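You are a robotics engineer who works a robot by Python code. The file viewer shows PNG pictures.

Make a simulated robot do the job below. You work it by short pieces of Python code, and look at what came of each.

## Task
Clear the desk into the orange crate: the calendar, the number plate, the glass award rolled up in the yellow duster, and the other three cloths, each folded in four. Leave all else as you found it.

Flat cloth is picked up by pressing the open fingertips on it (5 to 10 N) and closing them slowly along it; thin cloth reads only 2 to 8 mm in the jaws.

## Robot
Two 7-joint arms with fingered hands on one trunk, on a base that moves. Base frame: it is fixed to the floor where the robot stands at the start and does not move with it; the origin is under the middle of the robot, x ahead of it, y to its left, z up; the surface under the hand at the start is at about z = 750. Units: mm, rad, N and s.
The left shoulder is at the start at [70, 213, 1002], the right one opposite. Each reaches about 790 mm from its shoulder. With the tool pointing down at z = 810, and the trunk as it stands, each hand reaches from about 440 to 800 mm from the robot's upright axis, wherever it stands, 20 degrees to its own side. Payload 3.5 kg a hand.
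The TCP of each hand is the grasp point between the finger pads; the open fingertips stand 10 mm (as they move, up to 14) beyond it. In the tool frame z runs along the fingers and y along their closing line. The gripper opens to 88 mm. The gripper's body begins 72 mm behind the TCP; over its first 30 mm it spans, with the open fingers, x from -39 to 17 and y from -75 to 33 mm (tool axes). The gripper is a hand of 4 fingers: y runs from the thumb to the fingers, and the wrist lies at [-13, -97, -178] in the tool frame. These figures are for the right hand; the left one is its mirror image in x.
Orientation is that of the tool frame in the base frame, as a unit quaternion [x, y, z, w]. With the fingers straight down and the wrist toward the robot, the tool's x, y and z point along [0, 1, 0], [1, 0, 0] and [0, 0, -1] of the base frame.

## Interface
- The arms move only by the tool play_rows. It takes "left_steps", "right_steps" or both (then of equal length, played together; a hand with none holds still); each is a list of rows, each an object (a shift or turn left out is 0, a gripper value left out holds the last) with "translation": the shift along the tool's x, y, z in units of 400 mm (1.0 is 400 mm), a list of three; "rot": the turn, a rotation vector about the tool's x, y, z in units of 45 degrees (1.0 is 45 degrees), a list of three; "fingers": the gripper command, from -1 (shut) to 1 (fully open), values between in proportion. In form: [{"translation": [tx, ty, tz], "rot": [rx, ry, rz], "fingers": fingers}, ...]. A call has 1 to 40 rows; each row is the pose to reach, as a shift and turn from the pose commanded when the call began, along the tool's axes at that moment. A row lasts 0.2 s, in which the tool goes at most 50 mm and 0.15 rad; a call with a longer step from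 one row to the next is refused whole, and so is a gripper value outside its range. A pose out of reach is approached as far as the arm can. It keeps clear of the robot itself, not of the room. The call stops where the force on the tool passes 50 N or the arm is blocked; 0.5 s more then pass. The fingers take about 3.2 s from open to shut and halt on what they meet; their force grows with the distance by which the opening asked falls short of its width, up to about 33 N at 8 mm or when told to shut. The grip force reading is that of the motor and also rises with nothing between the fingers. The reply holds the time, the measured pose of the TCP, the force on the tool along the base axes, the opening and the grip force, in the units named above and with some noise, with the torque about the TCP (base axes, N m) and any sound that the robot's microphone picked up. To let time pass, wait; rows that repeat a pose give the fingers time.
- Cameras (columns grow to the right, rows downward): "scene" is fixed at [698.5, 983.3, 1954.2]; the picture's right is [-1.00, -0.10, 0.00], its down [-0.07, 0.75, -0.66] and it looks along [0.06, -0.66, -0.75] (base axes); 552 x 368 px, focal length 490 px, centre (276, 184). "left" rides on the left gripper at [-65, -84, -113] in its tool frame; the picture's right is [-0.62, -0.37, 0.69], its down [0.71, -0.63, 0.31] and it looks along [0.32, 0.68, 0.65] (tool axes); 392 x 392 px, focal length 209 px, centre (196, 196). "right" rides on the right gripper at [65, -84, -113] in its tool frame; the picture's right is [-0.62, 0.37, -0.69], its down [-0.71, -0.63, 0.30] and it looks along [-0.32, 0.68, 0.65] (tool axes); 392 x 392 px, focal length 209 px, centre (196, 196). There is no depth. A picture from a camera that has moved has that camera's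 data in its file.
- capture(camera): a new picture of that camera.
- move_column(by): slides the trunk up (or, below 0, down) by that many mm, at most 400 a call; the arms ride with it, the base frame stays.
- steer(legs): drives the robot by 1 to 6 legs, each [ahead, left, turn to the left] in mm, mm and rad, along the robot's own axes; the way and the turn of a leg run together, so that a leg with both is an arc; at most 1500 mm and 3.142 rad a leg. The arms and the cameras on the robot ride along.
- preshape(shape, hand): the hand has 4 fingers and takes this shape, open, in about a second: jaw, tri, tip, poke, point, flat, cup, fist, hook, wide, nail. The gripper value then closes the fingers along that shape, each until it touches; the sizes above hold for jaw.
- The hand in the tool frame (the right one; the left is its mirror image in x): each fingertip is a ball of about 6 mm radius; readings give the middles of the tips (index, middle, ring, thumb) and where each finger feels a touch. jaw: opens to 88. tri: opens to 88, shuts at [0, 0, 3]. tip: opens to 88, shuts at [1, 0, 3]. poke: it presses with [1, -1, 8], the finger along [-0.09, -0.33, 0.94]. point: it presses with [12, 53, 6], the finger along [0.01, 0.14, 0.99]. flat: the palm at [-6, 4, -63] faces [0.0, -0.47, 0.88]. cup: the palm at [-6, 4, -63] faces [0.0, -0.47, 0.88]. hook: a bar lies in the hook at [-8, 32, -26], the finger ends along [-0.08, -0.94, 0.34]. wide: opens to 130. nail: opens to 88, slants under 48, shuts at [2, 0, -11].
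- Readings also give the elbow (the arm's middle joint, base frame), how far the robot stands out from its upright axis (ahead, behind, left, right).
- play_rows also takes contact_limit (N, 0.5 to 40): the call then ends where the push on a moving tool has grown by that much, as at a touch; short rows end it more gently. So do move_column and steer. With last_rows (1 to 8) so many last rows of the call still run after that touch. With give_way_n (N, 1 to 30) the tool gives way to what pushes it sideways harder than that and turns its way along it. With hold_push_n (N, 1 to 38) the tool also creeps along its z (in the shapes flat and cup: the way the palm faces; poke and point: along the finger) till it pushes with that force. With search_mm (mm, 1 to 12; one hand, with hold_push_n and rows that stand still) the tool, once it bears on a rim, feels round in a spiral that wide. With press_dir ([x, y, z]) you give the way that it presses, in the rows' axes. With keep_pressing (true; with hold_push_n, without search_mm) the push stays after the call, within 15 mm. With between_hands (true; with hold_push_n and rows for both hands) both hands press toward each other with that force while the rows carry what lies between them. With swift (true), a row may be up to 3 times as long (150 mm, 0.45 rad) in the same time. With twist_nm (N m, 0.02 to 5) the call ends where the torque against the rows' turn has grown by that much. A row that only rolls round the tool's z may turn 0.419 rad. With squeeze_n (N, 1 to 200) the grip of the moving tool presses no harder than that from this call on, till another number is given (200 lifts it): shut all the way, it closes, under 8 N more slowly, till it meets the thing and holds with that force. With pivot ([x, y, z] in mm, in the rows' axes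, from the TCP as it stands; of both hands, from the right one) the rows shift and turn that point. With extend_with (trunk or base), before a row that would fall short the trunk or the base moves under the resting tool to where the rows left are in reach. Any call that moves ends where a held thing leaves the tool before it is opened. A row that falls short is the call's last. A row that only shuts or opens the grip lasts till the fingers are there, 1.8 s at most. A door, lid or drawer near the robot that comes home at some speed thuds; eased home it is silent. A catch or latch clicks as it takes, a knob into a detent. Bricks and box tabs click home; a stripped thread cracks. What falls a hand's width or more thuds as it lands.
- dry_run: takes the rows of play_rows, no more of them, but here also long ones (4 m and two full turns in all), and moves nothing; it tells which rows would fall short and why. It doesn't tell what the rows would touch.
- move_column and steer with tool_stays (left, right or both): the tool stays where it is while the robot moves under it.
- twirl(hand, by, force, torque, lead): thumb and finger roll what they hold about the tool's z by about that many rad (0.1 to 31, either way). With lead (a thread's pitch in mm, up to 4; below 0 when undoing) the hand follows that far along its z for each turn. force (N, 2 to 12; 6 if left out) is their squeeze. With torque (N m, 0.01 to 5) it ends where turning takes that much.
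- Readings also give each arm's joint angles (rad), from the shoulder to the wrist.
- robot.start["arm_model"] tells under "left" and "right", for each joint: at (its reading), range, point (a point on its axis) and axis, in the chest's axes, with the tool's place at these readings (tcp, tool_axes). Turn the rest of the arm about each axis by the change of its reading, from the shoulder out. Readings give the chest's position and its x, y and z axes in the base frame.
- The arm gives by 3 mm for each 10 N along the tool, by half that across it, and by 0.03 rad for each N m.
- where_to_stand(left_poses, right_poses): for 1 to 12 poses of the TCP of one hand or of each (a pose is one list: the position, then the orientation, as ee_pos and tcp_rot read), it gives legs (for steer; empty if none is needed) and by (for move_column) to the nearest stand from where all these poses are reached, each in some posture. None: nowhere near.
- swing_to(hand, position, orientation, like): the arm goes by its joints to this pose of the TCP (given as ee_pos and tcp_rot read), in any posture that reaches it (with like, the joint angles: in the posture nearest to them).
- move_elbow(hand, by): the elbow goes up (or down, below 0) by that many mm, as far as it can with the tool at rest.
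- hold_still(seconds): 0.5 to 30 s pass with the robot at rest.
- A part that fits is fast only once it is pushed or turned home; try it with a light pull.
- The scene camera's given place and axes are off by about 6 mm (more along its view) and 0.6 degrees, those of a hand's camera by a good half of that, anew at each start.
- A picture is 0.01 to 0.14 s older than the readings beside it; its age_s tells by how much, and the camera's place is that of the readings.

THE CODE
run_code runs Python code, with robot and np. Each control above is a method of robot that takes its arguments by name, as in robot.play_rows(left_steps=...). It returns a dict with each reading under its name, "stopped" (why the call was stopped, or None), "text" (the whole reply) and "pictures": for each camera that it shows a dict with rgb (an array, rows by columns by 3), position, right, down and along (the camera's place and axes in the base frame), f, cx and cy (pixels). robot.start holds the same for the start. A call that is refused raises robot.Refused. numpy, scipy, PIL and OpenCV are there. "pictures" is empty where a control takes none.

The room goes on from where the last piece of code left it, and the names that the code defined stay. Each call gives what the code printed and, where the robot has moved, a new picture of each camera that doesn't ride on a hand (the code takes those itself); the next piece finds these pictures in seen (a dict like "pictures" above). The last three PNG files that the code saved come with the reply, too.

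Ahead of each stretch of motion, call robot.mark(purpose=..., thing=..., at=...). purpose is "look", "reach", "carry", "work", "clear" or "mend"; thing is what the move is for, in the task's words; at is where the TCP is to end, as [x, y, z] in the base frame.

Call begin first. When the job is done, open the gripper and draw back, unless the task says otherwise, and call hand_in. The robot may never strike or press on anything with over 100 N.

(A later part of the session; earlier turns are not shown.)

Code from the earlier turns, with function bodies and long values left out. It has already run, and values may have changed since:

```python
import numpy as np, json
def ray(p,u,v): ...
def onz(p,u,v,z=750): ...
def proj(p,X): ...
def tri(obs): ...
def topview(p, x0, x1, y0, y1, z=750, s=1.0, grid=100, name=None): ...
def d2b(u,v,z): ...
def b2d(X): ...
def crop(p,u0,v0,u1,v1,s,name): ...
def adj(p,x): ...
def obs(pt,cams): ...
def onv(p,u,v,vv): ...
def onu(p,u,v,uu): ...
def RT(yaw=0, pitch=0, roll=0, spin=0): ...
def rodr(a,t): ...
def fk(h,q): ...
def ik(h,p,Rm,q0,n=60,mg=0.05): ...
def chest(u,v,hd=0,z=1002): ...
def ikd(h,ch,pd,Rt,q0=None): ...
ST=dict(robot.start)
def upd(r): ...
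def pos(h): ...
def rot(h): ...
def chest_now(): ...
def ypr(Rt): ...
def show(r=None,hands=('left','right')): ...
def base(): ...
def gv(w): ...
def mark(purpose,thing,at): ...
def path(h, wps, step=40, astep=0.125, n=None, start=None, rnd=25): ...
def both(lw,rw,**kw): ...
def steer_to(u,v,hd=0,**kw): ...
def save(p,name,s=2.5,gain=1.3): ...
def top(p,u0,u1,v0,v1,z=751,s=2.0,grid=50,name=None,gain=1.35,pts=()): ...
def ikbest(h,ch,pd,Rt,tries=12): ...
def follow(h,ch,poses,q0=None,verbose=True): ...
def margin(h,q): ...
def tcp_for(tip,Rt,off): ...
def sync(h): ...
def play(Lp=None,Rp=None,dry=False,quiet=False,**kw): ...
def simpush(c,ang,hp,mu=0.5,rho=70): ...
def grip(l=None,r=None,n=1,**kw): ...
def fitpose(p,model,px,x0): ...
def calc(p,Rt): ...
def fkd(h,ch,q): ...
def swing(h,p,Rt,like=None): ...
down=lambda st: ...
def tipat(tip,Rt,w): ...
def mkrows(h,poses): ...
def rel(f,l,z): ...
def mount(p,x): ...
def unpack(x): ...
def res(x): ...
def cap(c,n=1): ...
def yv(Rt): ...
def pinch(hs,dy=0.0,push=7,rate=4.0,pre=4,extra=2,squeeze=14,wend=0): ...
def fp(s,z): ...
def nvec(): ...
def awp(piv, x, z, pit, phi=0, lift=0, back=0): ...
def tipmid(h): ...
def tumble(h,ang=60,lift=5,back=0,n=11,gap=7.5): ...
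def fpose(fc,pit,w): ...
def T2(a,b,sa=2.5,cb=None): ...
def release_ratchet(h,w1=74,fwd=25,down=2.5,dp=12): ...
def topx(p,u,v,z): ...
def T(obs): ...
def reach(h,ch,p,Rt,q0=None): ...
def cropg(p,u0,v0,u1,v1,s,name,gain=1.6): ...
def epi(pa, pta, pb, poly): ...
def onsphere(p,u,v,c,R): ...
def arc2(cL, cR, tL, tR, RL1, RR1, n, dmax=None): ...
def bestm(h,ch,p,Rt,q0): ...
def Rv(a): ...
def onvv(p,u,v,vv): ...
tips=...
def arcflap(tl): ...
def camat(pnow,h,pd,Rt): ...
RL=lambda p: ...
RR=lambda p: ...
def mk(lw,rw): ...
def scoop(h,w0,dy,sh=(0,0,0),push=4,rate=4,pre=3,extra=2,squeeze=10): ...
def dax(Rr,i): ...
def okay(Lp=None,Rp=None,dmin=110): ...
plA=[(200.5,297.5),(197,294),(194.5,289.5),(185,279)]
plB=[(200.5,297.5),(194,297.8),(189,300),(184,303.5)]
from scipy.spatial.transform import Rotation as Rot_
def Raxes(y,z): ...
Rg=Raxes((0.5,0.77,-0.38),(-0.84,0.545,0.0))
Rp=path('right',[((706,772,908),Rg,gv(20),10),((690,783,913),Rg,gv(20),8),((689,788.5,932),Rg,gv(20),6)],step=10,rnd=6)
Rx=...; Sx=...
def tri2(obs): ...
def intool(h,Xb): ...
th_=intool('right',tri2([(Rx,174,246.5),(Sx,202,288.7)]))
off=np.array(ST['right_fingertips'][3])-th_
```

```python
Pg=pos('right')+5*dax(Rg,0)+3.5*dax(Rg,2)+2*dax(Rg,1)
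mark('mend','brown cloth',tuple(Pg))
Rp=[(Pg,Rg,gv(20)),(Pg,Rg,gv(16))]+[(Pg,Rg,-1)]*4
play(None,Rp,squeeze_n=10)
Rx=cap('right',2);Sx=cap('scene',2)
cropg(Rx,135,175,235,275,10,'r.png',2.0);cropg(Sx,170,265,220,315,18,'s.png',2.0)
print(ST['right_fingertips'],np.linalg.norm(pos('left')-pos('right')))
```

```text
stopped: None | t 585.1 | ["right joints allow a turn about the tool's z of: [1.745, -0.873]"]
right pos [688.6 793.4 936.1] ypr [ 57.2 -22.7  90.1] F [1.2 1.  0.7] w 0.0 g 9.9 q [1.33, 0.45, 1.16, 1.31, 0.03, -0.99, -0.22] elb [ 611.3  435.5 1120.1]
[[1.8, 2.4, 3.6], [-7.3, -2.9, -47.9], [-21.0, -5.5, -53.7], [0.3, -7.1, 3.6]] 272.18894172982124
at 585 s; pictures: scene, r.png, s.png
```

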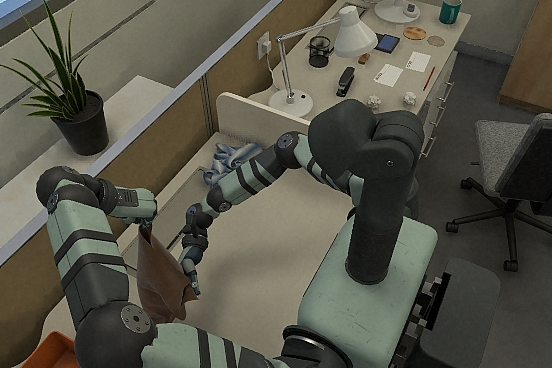

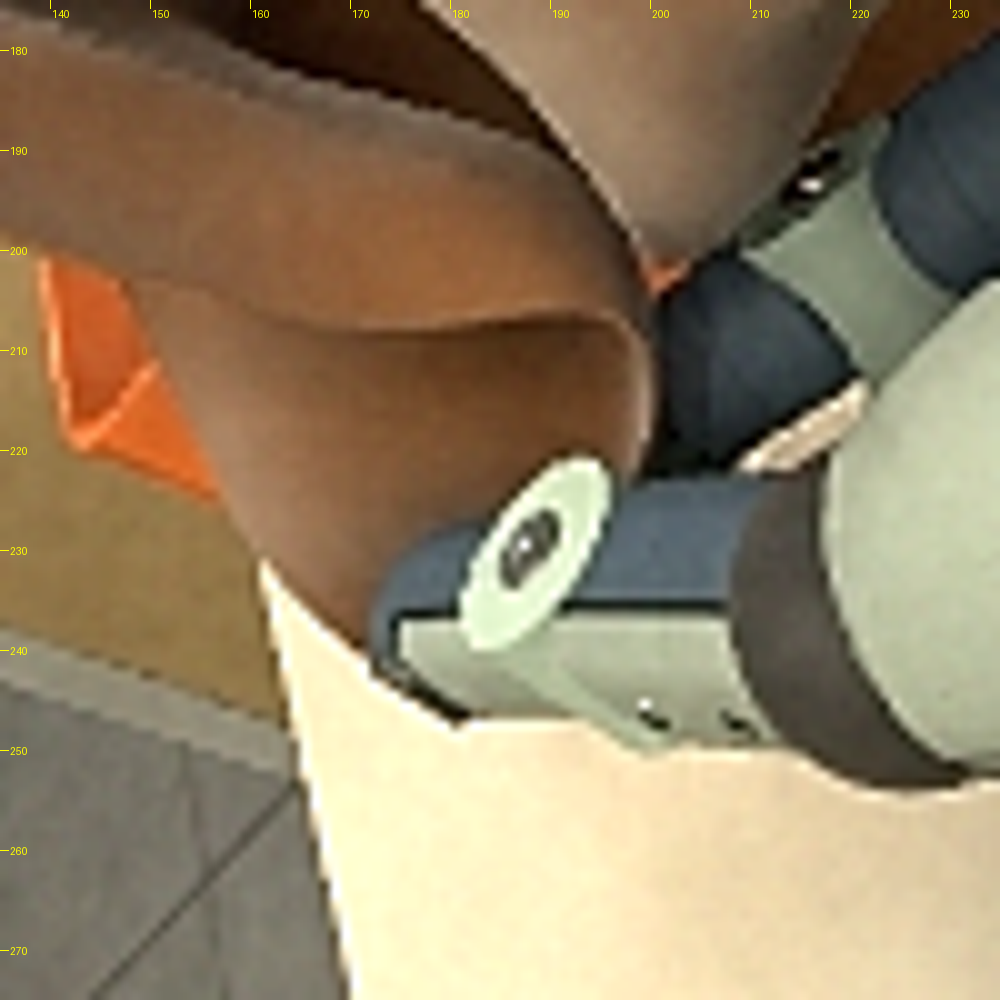

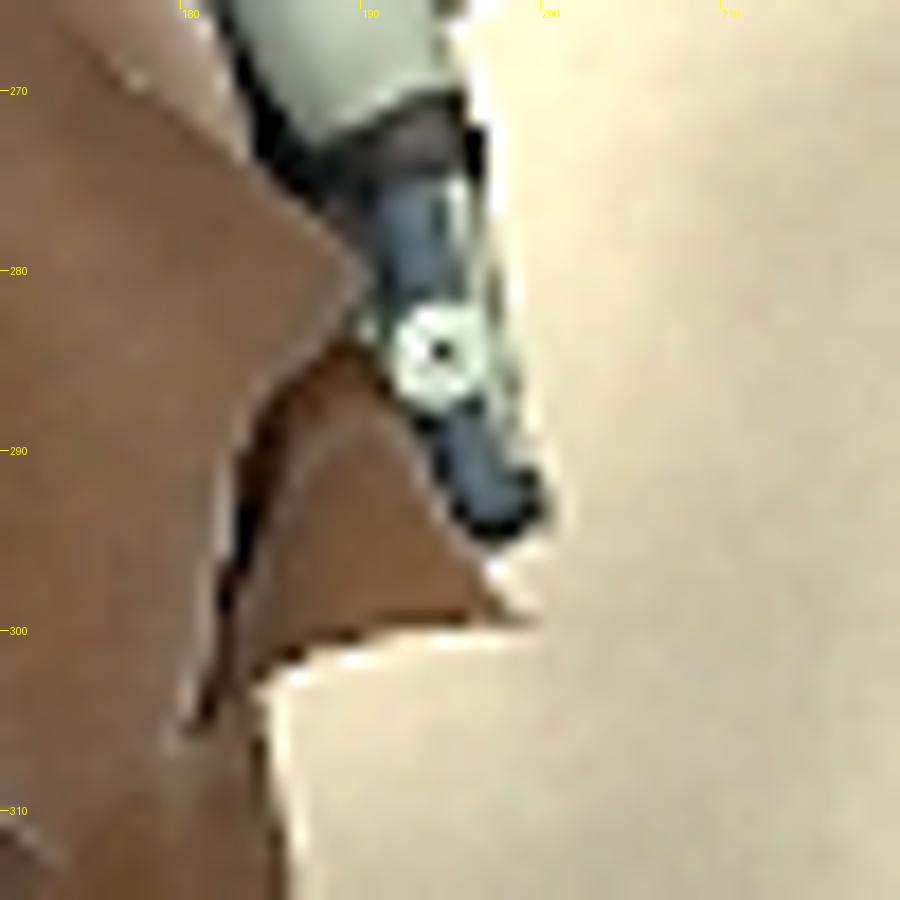

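```python
mark('work','brown cloth',(735,605,1140))
Lf,Rf=arc2(pos('left'),pos('right'),np.array([735,888,1140.]),np.array([735,608,1140.]),RT(0,0,-8),RT(0,0,-15),26,dmax=4)
if okay(Lf,Rf,dmin=240):
    play(Lf[:8],Rf[:8])
    Rx=cap('right',2);Sx=cap('scene',2)
    save(Rx,'r.png',gain=1.8);cropg(Sx,110,190,270,350,6,'s.png',2.0)
```

```text
TCP spacing 271..280
dry 26 every row is in reach
stopped: None | t 587.9 | ["left joints allow a turn about the tool's z of: [2.443, -3.142]", "right joints allow a turn about the tool's z of: [1.745, -1.396]"]
left pos [ 745.8  862.7 1201.9] ypr [-93.7   6.6   9. ] F [-0.3  0.3  0.1] w 0.0 g 4.2 q [2.48, 0.75, 1.0, 1.71, 0.58, -0.9, -1.73] elb [ 501.3 1148.2 1371. ]
right pos [697.6 718.9 978.7] ypr [ 35.5 -27.8  54.5] F [1.2 1.  0.8] w 0.0 g 10.1 q [1.86, 0.67, 0.98, 1.78, 0.39, -0.56, -0.3] elb [ 585.2  374.5 1251.1]
at 588 s; pictures: scene, r.png, s.png
```

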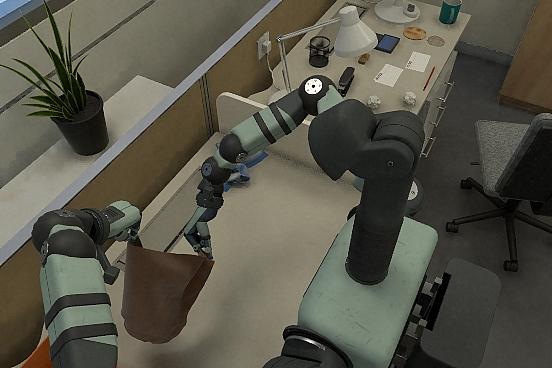

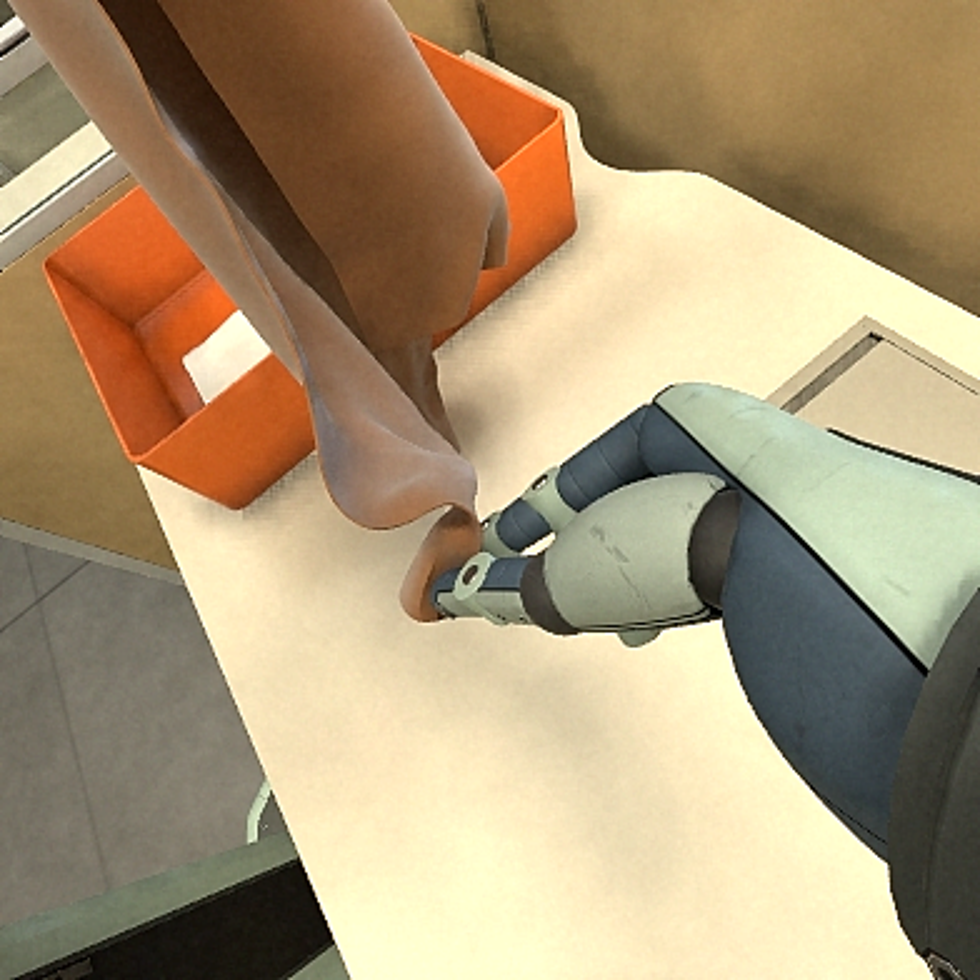

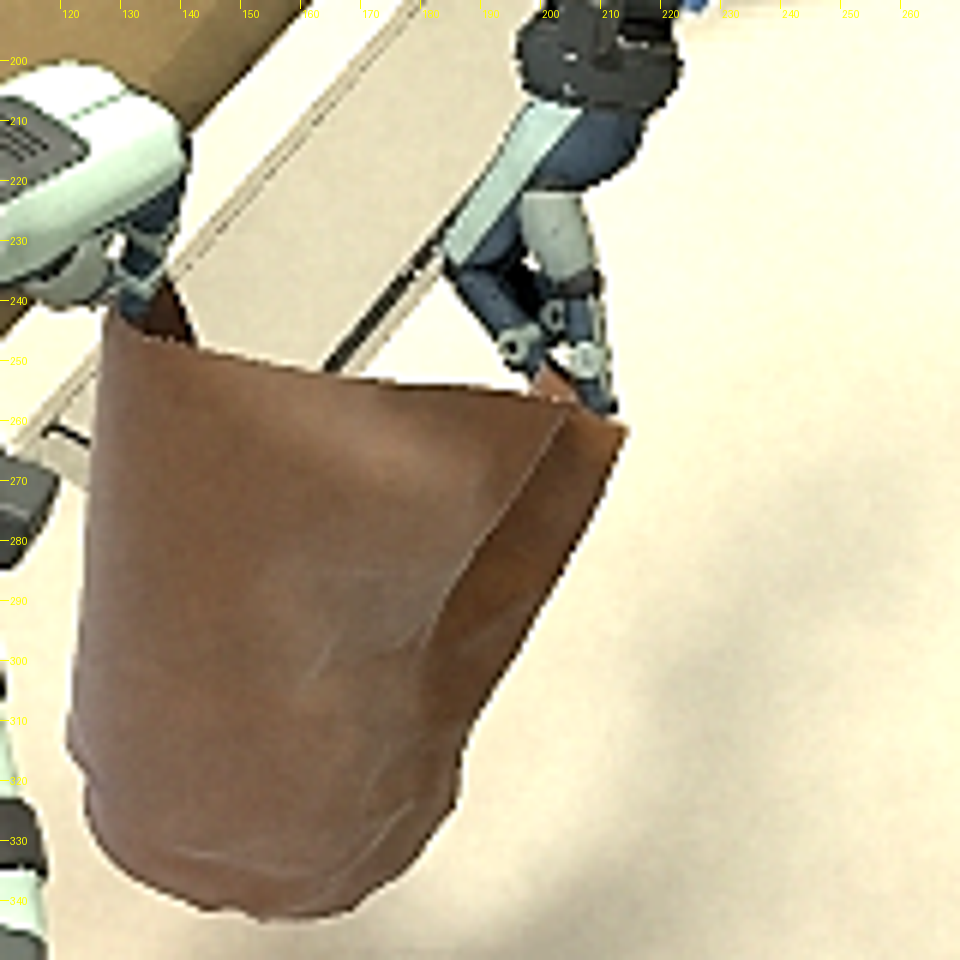

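```python
play(Lf[8:],Rf[8:])
upd(robot.hold_still(seconds=1.0))
Rx=cap('right',2);Sx=cap('scene',2);Lx=cap('left',2)
save(Rx,'r.png',gain=1.8);save(Sx,'s.png');save(Lx,'l.png',gain=1.6)
```

```text
stopped: None | t 595.9 | ["left joints allow a turn about the tool's z of: [4.014, -1.745]", "right joints allow a turn about the tool's z of: [1.047, -3.142]"]
left pos [ 735.4  888.3 1140.6] ypr [-0.2 -0.1 -7.8] F [-0.1  0.1 -0.1] w 0.0 g 4.7 q [2.59, 0.68, 1.05, 2.18, 1.07, -0.09, -0.04] elb [ 488.  1130.5 1397. ]
right pos [ 734.8  607.4 1139.5] ypr [ -0.4  -0.1 -14.8] F [0.5 0.9 0.2] w 0.0 g 9.8 q [2.67, 0.32, 0.95, 2.1, 1.18, -0.16, -0.06] elb [ 489.7  468.7 1445.2]
at 597 s; pictures: scene, r.png, s.png, l.png
```

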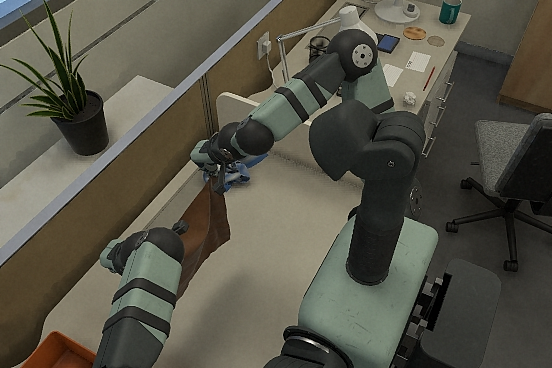

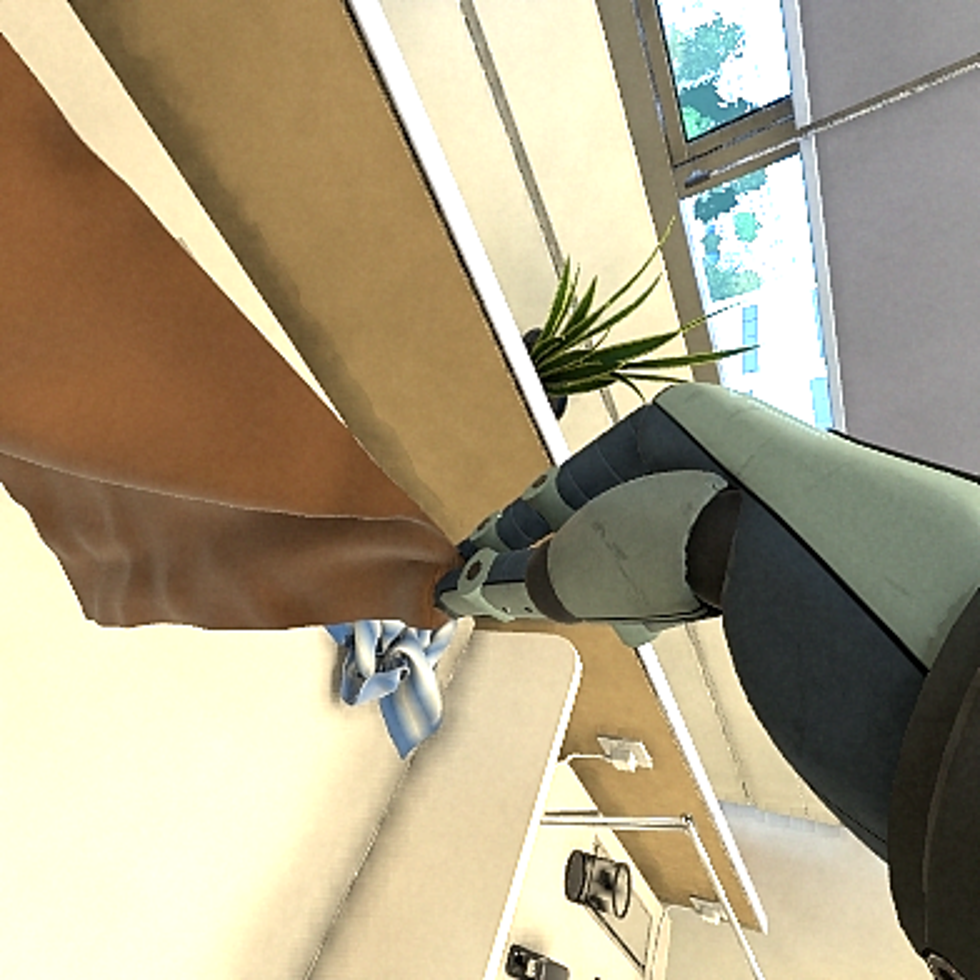

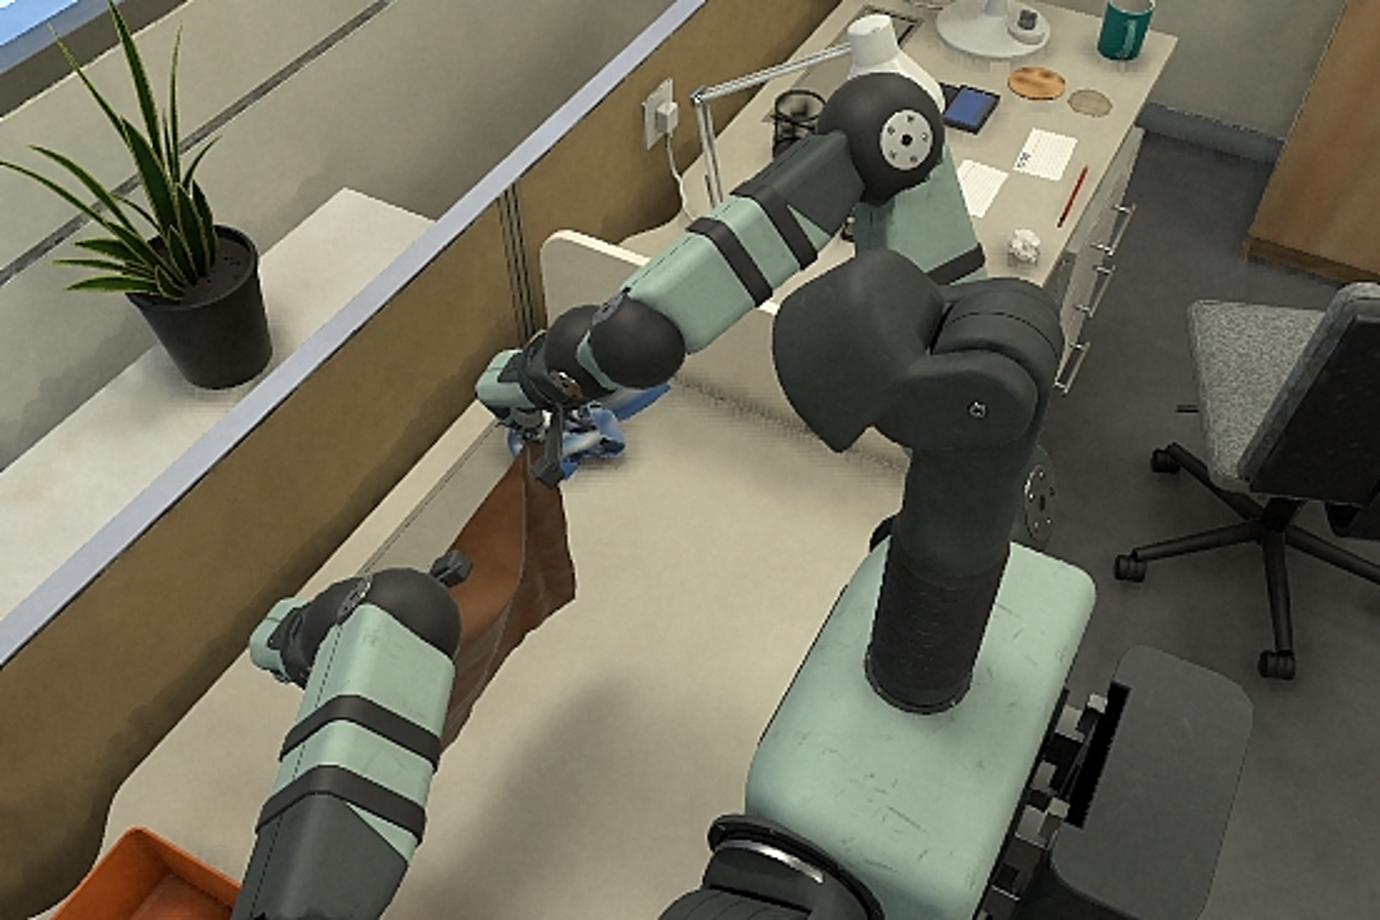

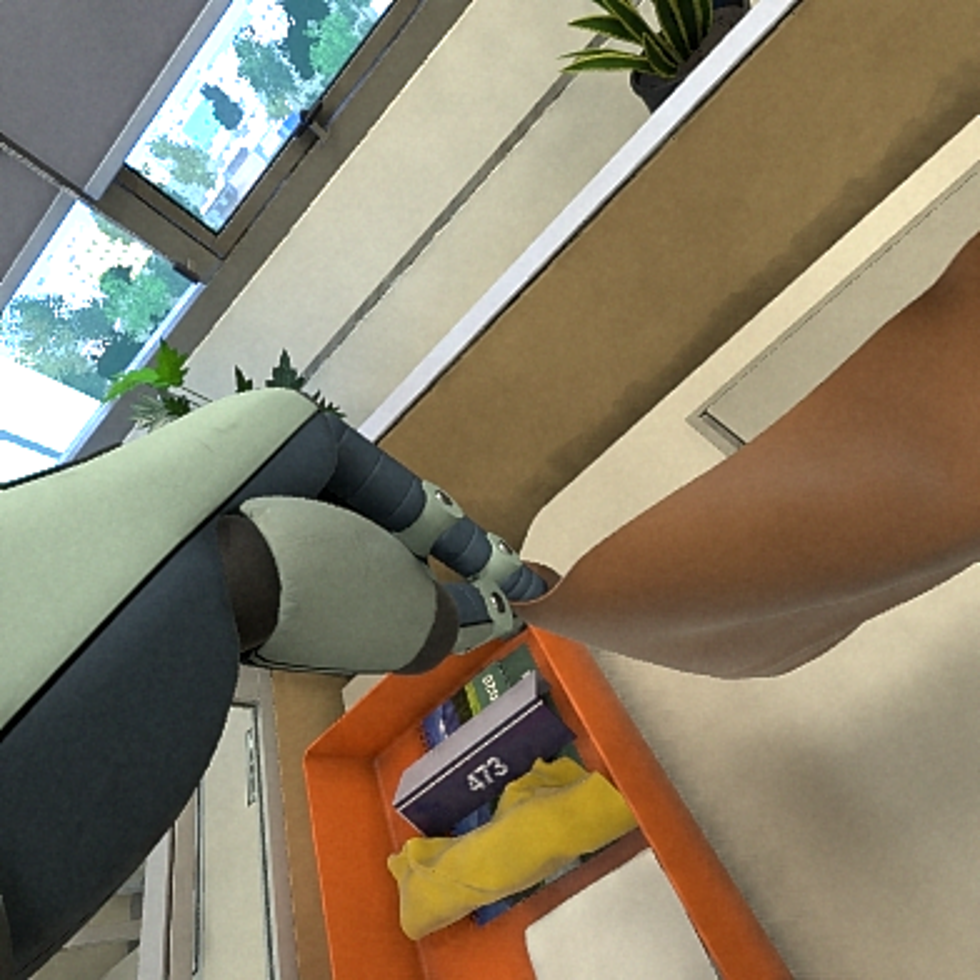

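```python
print(ST['left_fingertips'],ST['right_fingertips'])
mark('work','brown cloth',(470,790,1140))
steer_to(12,655,0)
mark('work','brown cloth',(390,795,1140))
Lp,Rp=both([((390,794,1130),RT(35,-15,-8),None)],[((390,506,1130),RT(0,-18,-15),None)],step=15,astep=0.08)
if okay(Lp,Rp):
    play(Lp,Rp)
    upd(robot.hold_still(seconds=1.0))
    Rx=cap('right',2);Sx=cap('scene',2);Lx=cap('left',2)
    save(Rx,'r.png',gain=1.6);save(Sx,'s.png');save(Lx,'l.png',gain=1.6)
```

```text
[[-3.2, -2.7, 1.3], [6.3, -2.1, -47.6], [21.6, -4.2, -53.6], [6.6, -0.8, 0.6]] [[1.8, 2.4, 3.6], [-7.5, -1.0, -49.1], [-21.2, -4.5, -54.8], [-1.1, -6.7, 3.4]]
stopped: None | t 599.5 | []
left pos [ 466.8  793.9 1140.8] ypr [ 0.2  0.1 -7.8] F [-0.1  0.1  0. ] w 0.0 g 4.3 q [2.59, 0.68, 1.05, 2.18, 1.07, -0.09, -0.04] elb [ 218.  1034.6 1397. ]
right pos [ 468.2  512.8 1139.7] ypr [ -0.   -0.  -14.9] F [1.  1.  0.4] w 0.0 g 9.9 q [2.67, 0.32, 0.95, 2.1, 1.18, -0.16, -0.06] elb [ 225.2  372.6 1445.1]
chest [  11.3  654.9 1196.1] hd 0.3 [262.8, 598.7, -0.39] [-759.0, 81.0]
TCP spacing 281..288
dry 10 every row is in reach
stopped: None | t 602.0 | ["left joints allow a turn about the tool's z of: [4.538, -1.745]", "right joints allow a turn about the tool's z of: [1.047, -3.491]"]
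left pos [ 390.5  793.2 1129.8] ypr [ 35.1 -14.7  -7.8] F [0.  0.  0.2] w 0.0 g 4.8 q [2.68, 0.53, 1.11, 2.29, 1.26, -0.43, 0.73] elb [ 209.   994.6 1430.1]
right pos [ 390.4  505.2 1130. ] ypr [  0.2 -18.3 -14.8] F [0.6 0.7 0.1] w 0.0 g 10.6 q [2.72, 0.38, 1.0, 2.17, 1.2, -0.5, -0.12] elb [ 211.3  356.9 1448.2]
at 603 s; pictures: scene, r.png, s.png, l.png
```

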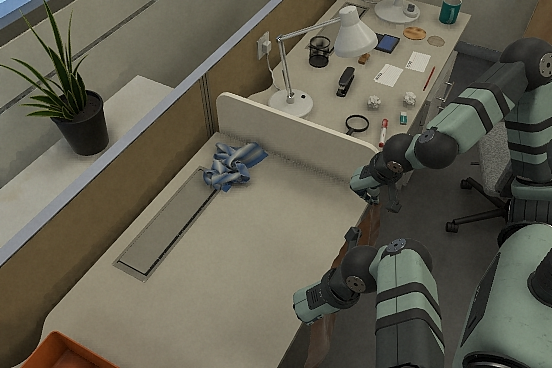

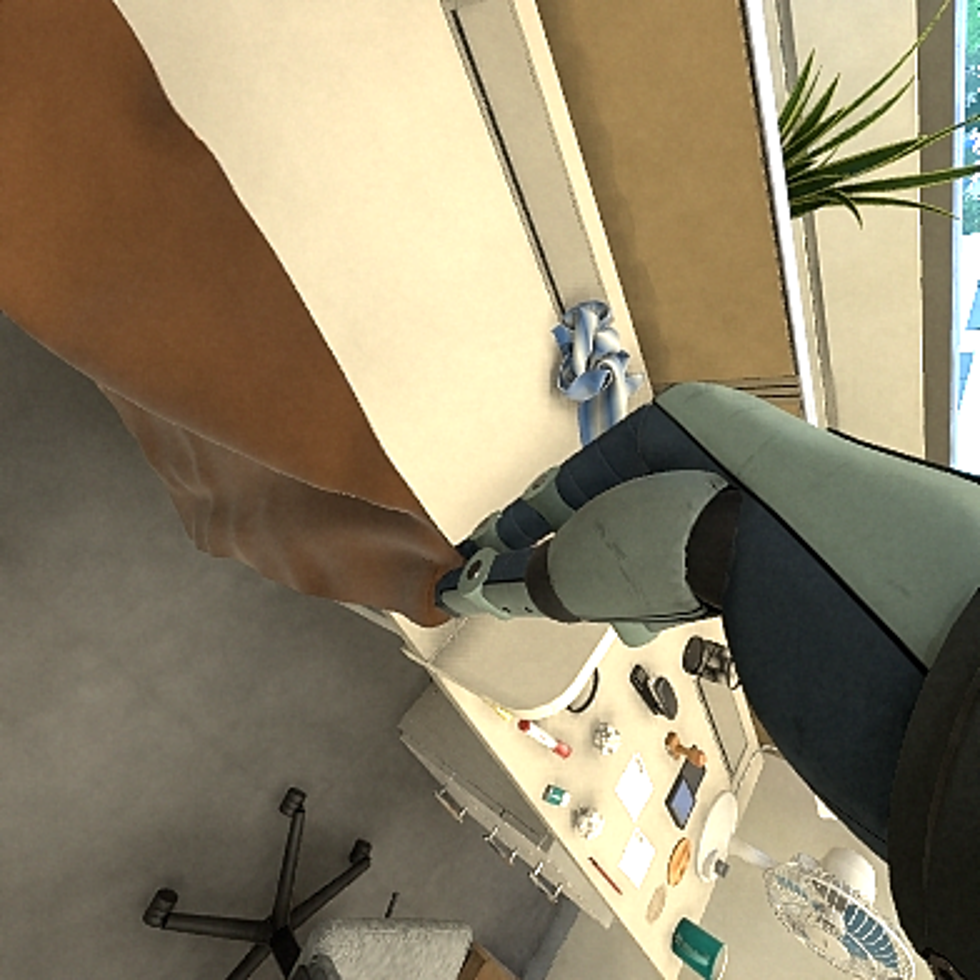

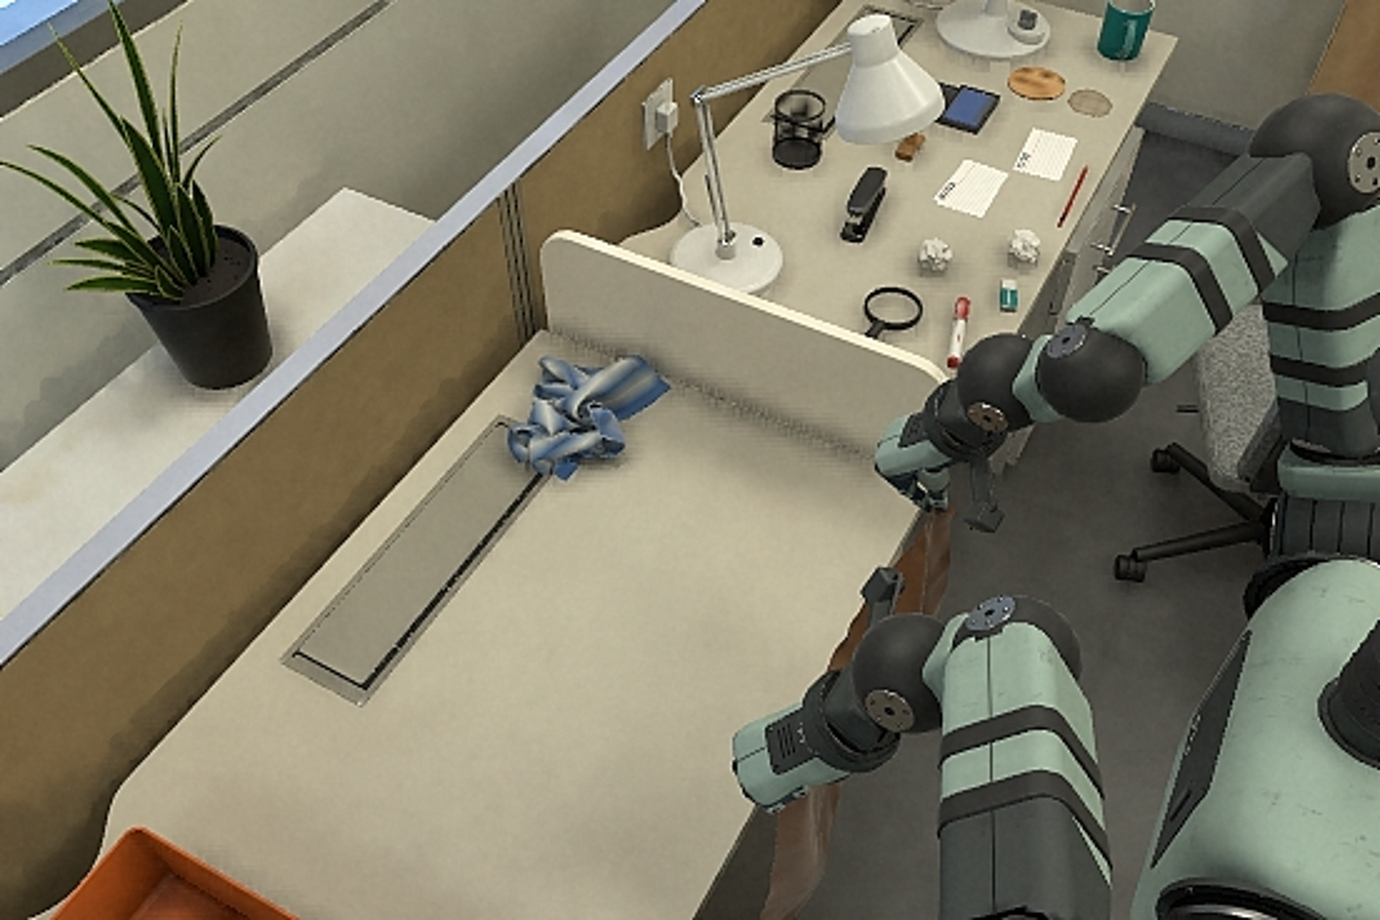

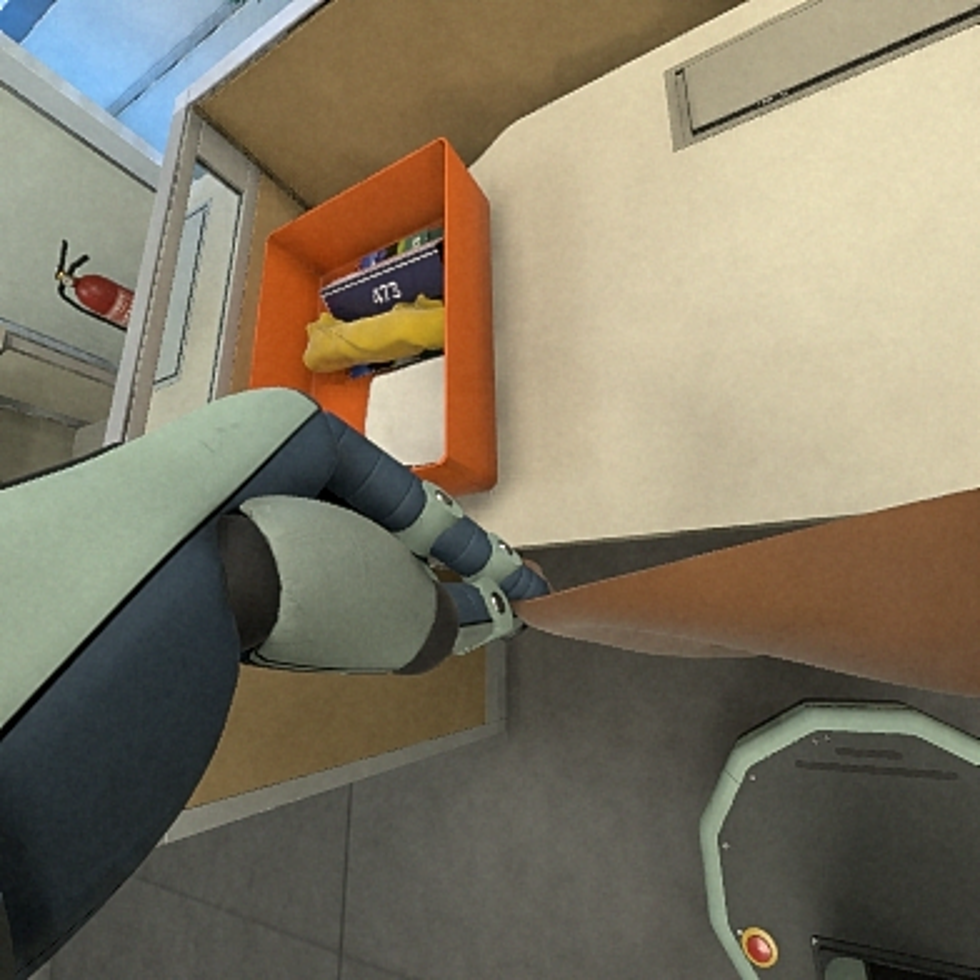

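```python
mark('work','brown cloth',(390,795,890))
upd(robot.move_column(by=-120)); base()
Lp,Rp=both([((392,795,900),RT(35,-18,-8),None),((470,795,850),RT(35,-18,-8),None),((590,795,815),RT(35,-12,-8),None),((742,795,830),RT(22,3,-8),None)],
           [((392,504,900),RT(0,-18,-15),None),((470,504,850),RT(0,-18,-15),None),((590,504,815),RT(0,-12,-15),None),((742,504,830),RT(0,3,-15),None)],step=22)
if okay(Lp,Rp,dmin=280):
    mark('work','brown cloth',(742,795,830))
    play(Lp,Rp)
    Rx=cap('right',2);Sx=cap('scene',3);Lx=cap('left',2)
    save(Rx,'r.png',gain=1.6);top(Sx,430,830,450,900,z=752,s=2.0,name='t.png');save(Lx,'l.png',gain=1.6)
```

```text
chest [  11.2  654.8 1075.8] hd 0.3 [262.8, 598.7, -0.39] [-639.0, 201.0]
TCP spacing 289..291
dry 24 every row is in reach
stopped: None | t 611.1 | ["left joints allow a turn about the tool's z of: [1.047, -0.175]", "right joints allow a turn about the tool's z of: [0.175, -0.698]"]
left pos [741.7 795.  829.4] ypr [22.1  2.8 -8.3] F [-0.2  0.1  0.2] w 0.0 g 4.4 q [1.78, -0.01, 0.6, 0.74, 0.66, -0.16, -0.08] elb [ 372.   848.7 1114.1]
right pos [742.2 503.  831.2] ypr [ -0.1   3.2 -14.9] F [0.2 0.7 0.3] w 0.0 g 9.6 q [1.75, -0.1, 0.51, 0.62, 0.7, -0.21, -0.56] elb [ 371.7  486.  1103.1]
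at 611 s; pictures: scene, r.png, t.png, l.png
```

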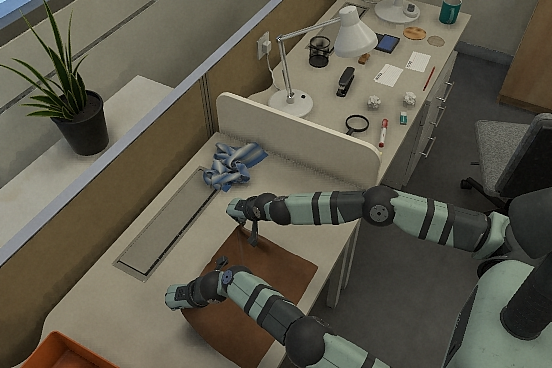

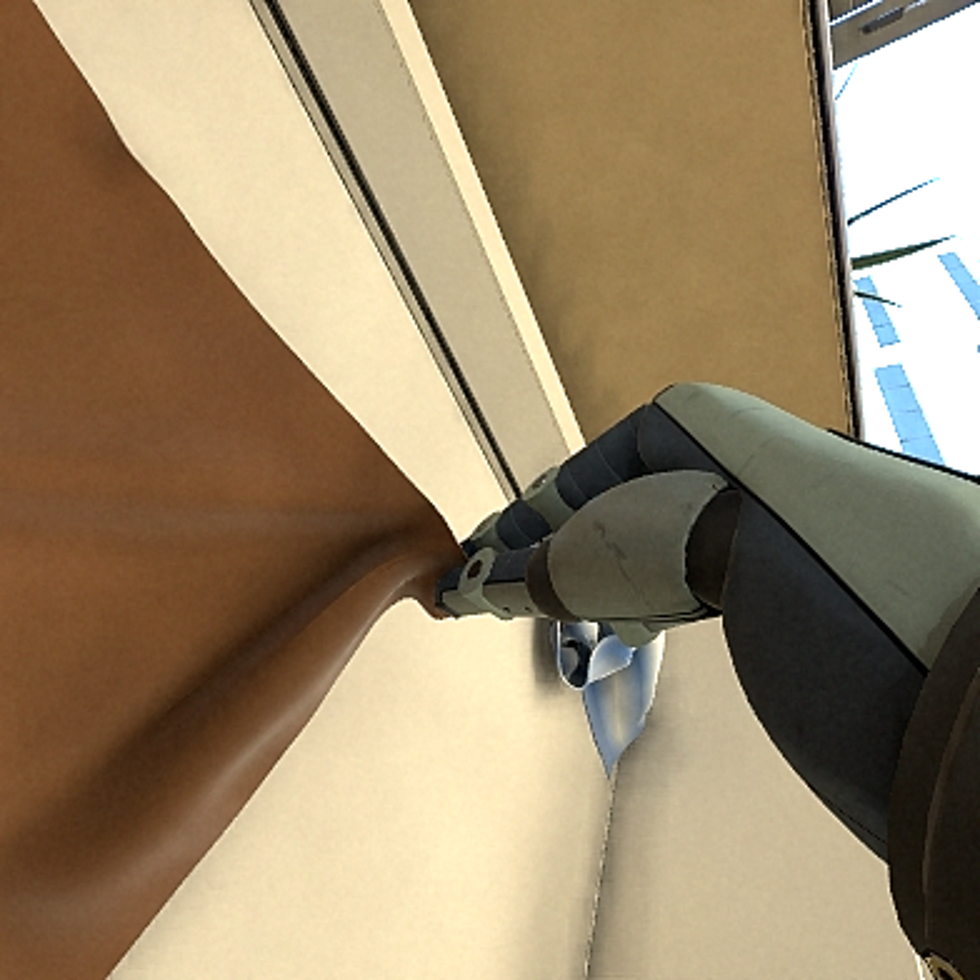

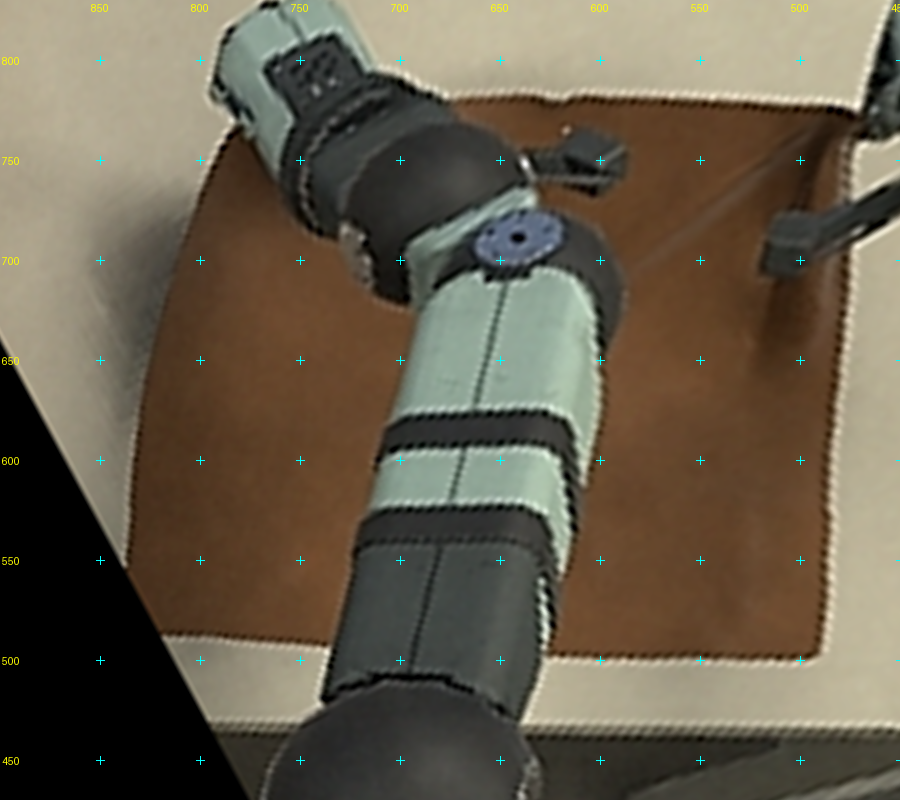

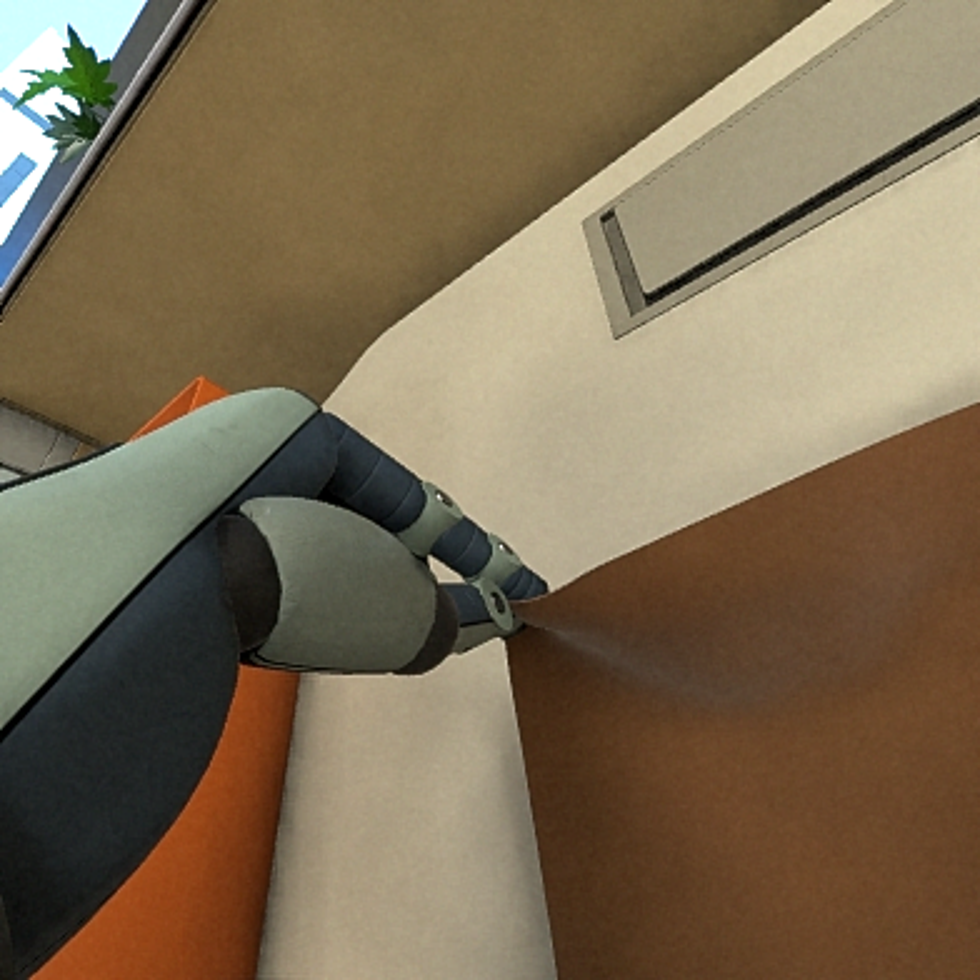

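```python
mark('work','brown cloth',(570,808,820))
RLb=lambda p: Rv(p)*RT(22,0,-8); RRb=lambda p: Rv(p)*RT(0,0,-15)
Lp,Rp=both([((700,798,865),RLb(12),None),((632,803,865),RLb(24),None),((570,808,822),RLb(32),None)],
           [((695,505,865),RRb(12),None),((624,509,865),RRb(24),None),((560,513,822),RRb(32),None)],step=20)
if okay(Lp,Rp,dmin=280):
    play(Lp,Rp)
    Sx=cap('scene',3);Lx=cap('left',3);Rx=cap('right',3)
    top(Sx,430,830,450,900,z=752,s=2.0,name='t.png');save(Lx,'l.png',gain=1.6);save(Rx,'r.png',gain=1.6)
```

```text
TCP spacing 292..295
dry 12 every row is in reach
stopped: None | t 614.6 | ["left joints allow a turn about the tool's z of: [0.0, -3.665]", "right joints allow a turn about the tool's z of: [0.524, -0.175]"]
left pos [570.5 808.5 822.6] ypr [ 25.4  29.3 -21.3] F [0.  0.  0.4] w 0.0 g 4.8 q [1.88, 0.31, 0.73, 2.01, 1.08, 1.2, 0.66] elb [ 357.1  942.6 1143. ]
right pos [560.3 513.9 821.6] ypr [  0.3  31.7 -15.2] F [0.4 0.9 0.5] w 0.0 g 10.0 q [1.95, -0.11, 0.56, 1.95, 1.39, 0.92, 0.76] elb [ 359.1  492.3 1160.1]
at 615 s; pictures: scene, t.png, l.png, r.png
```

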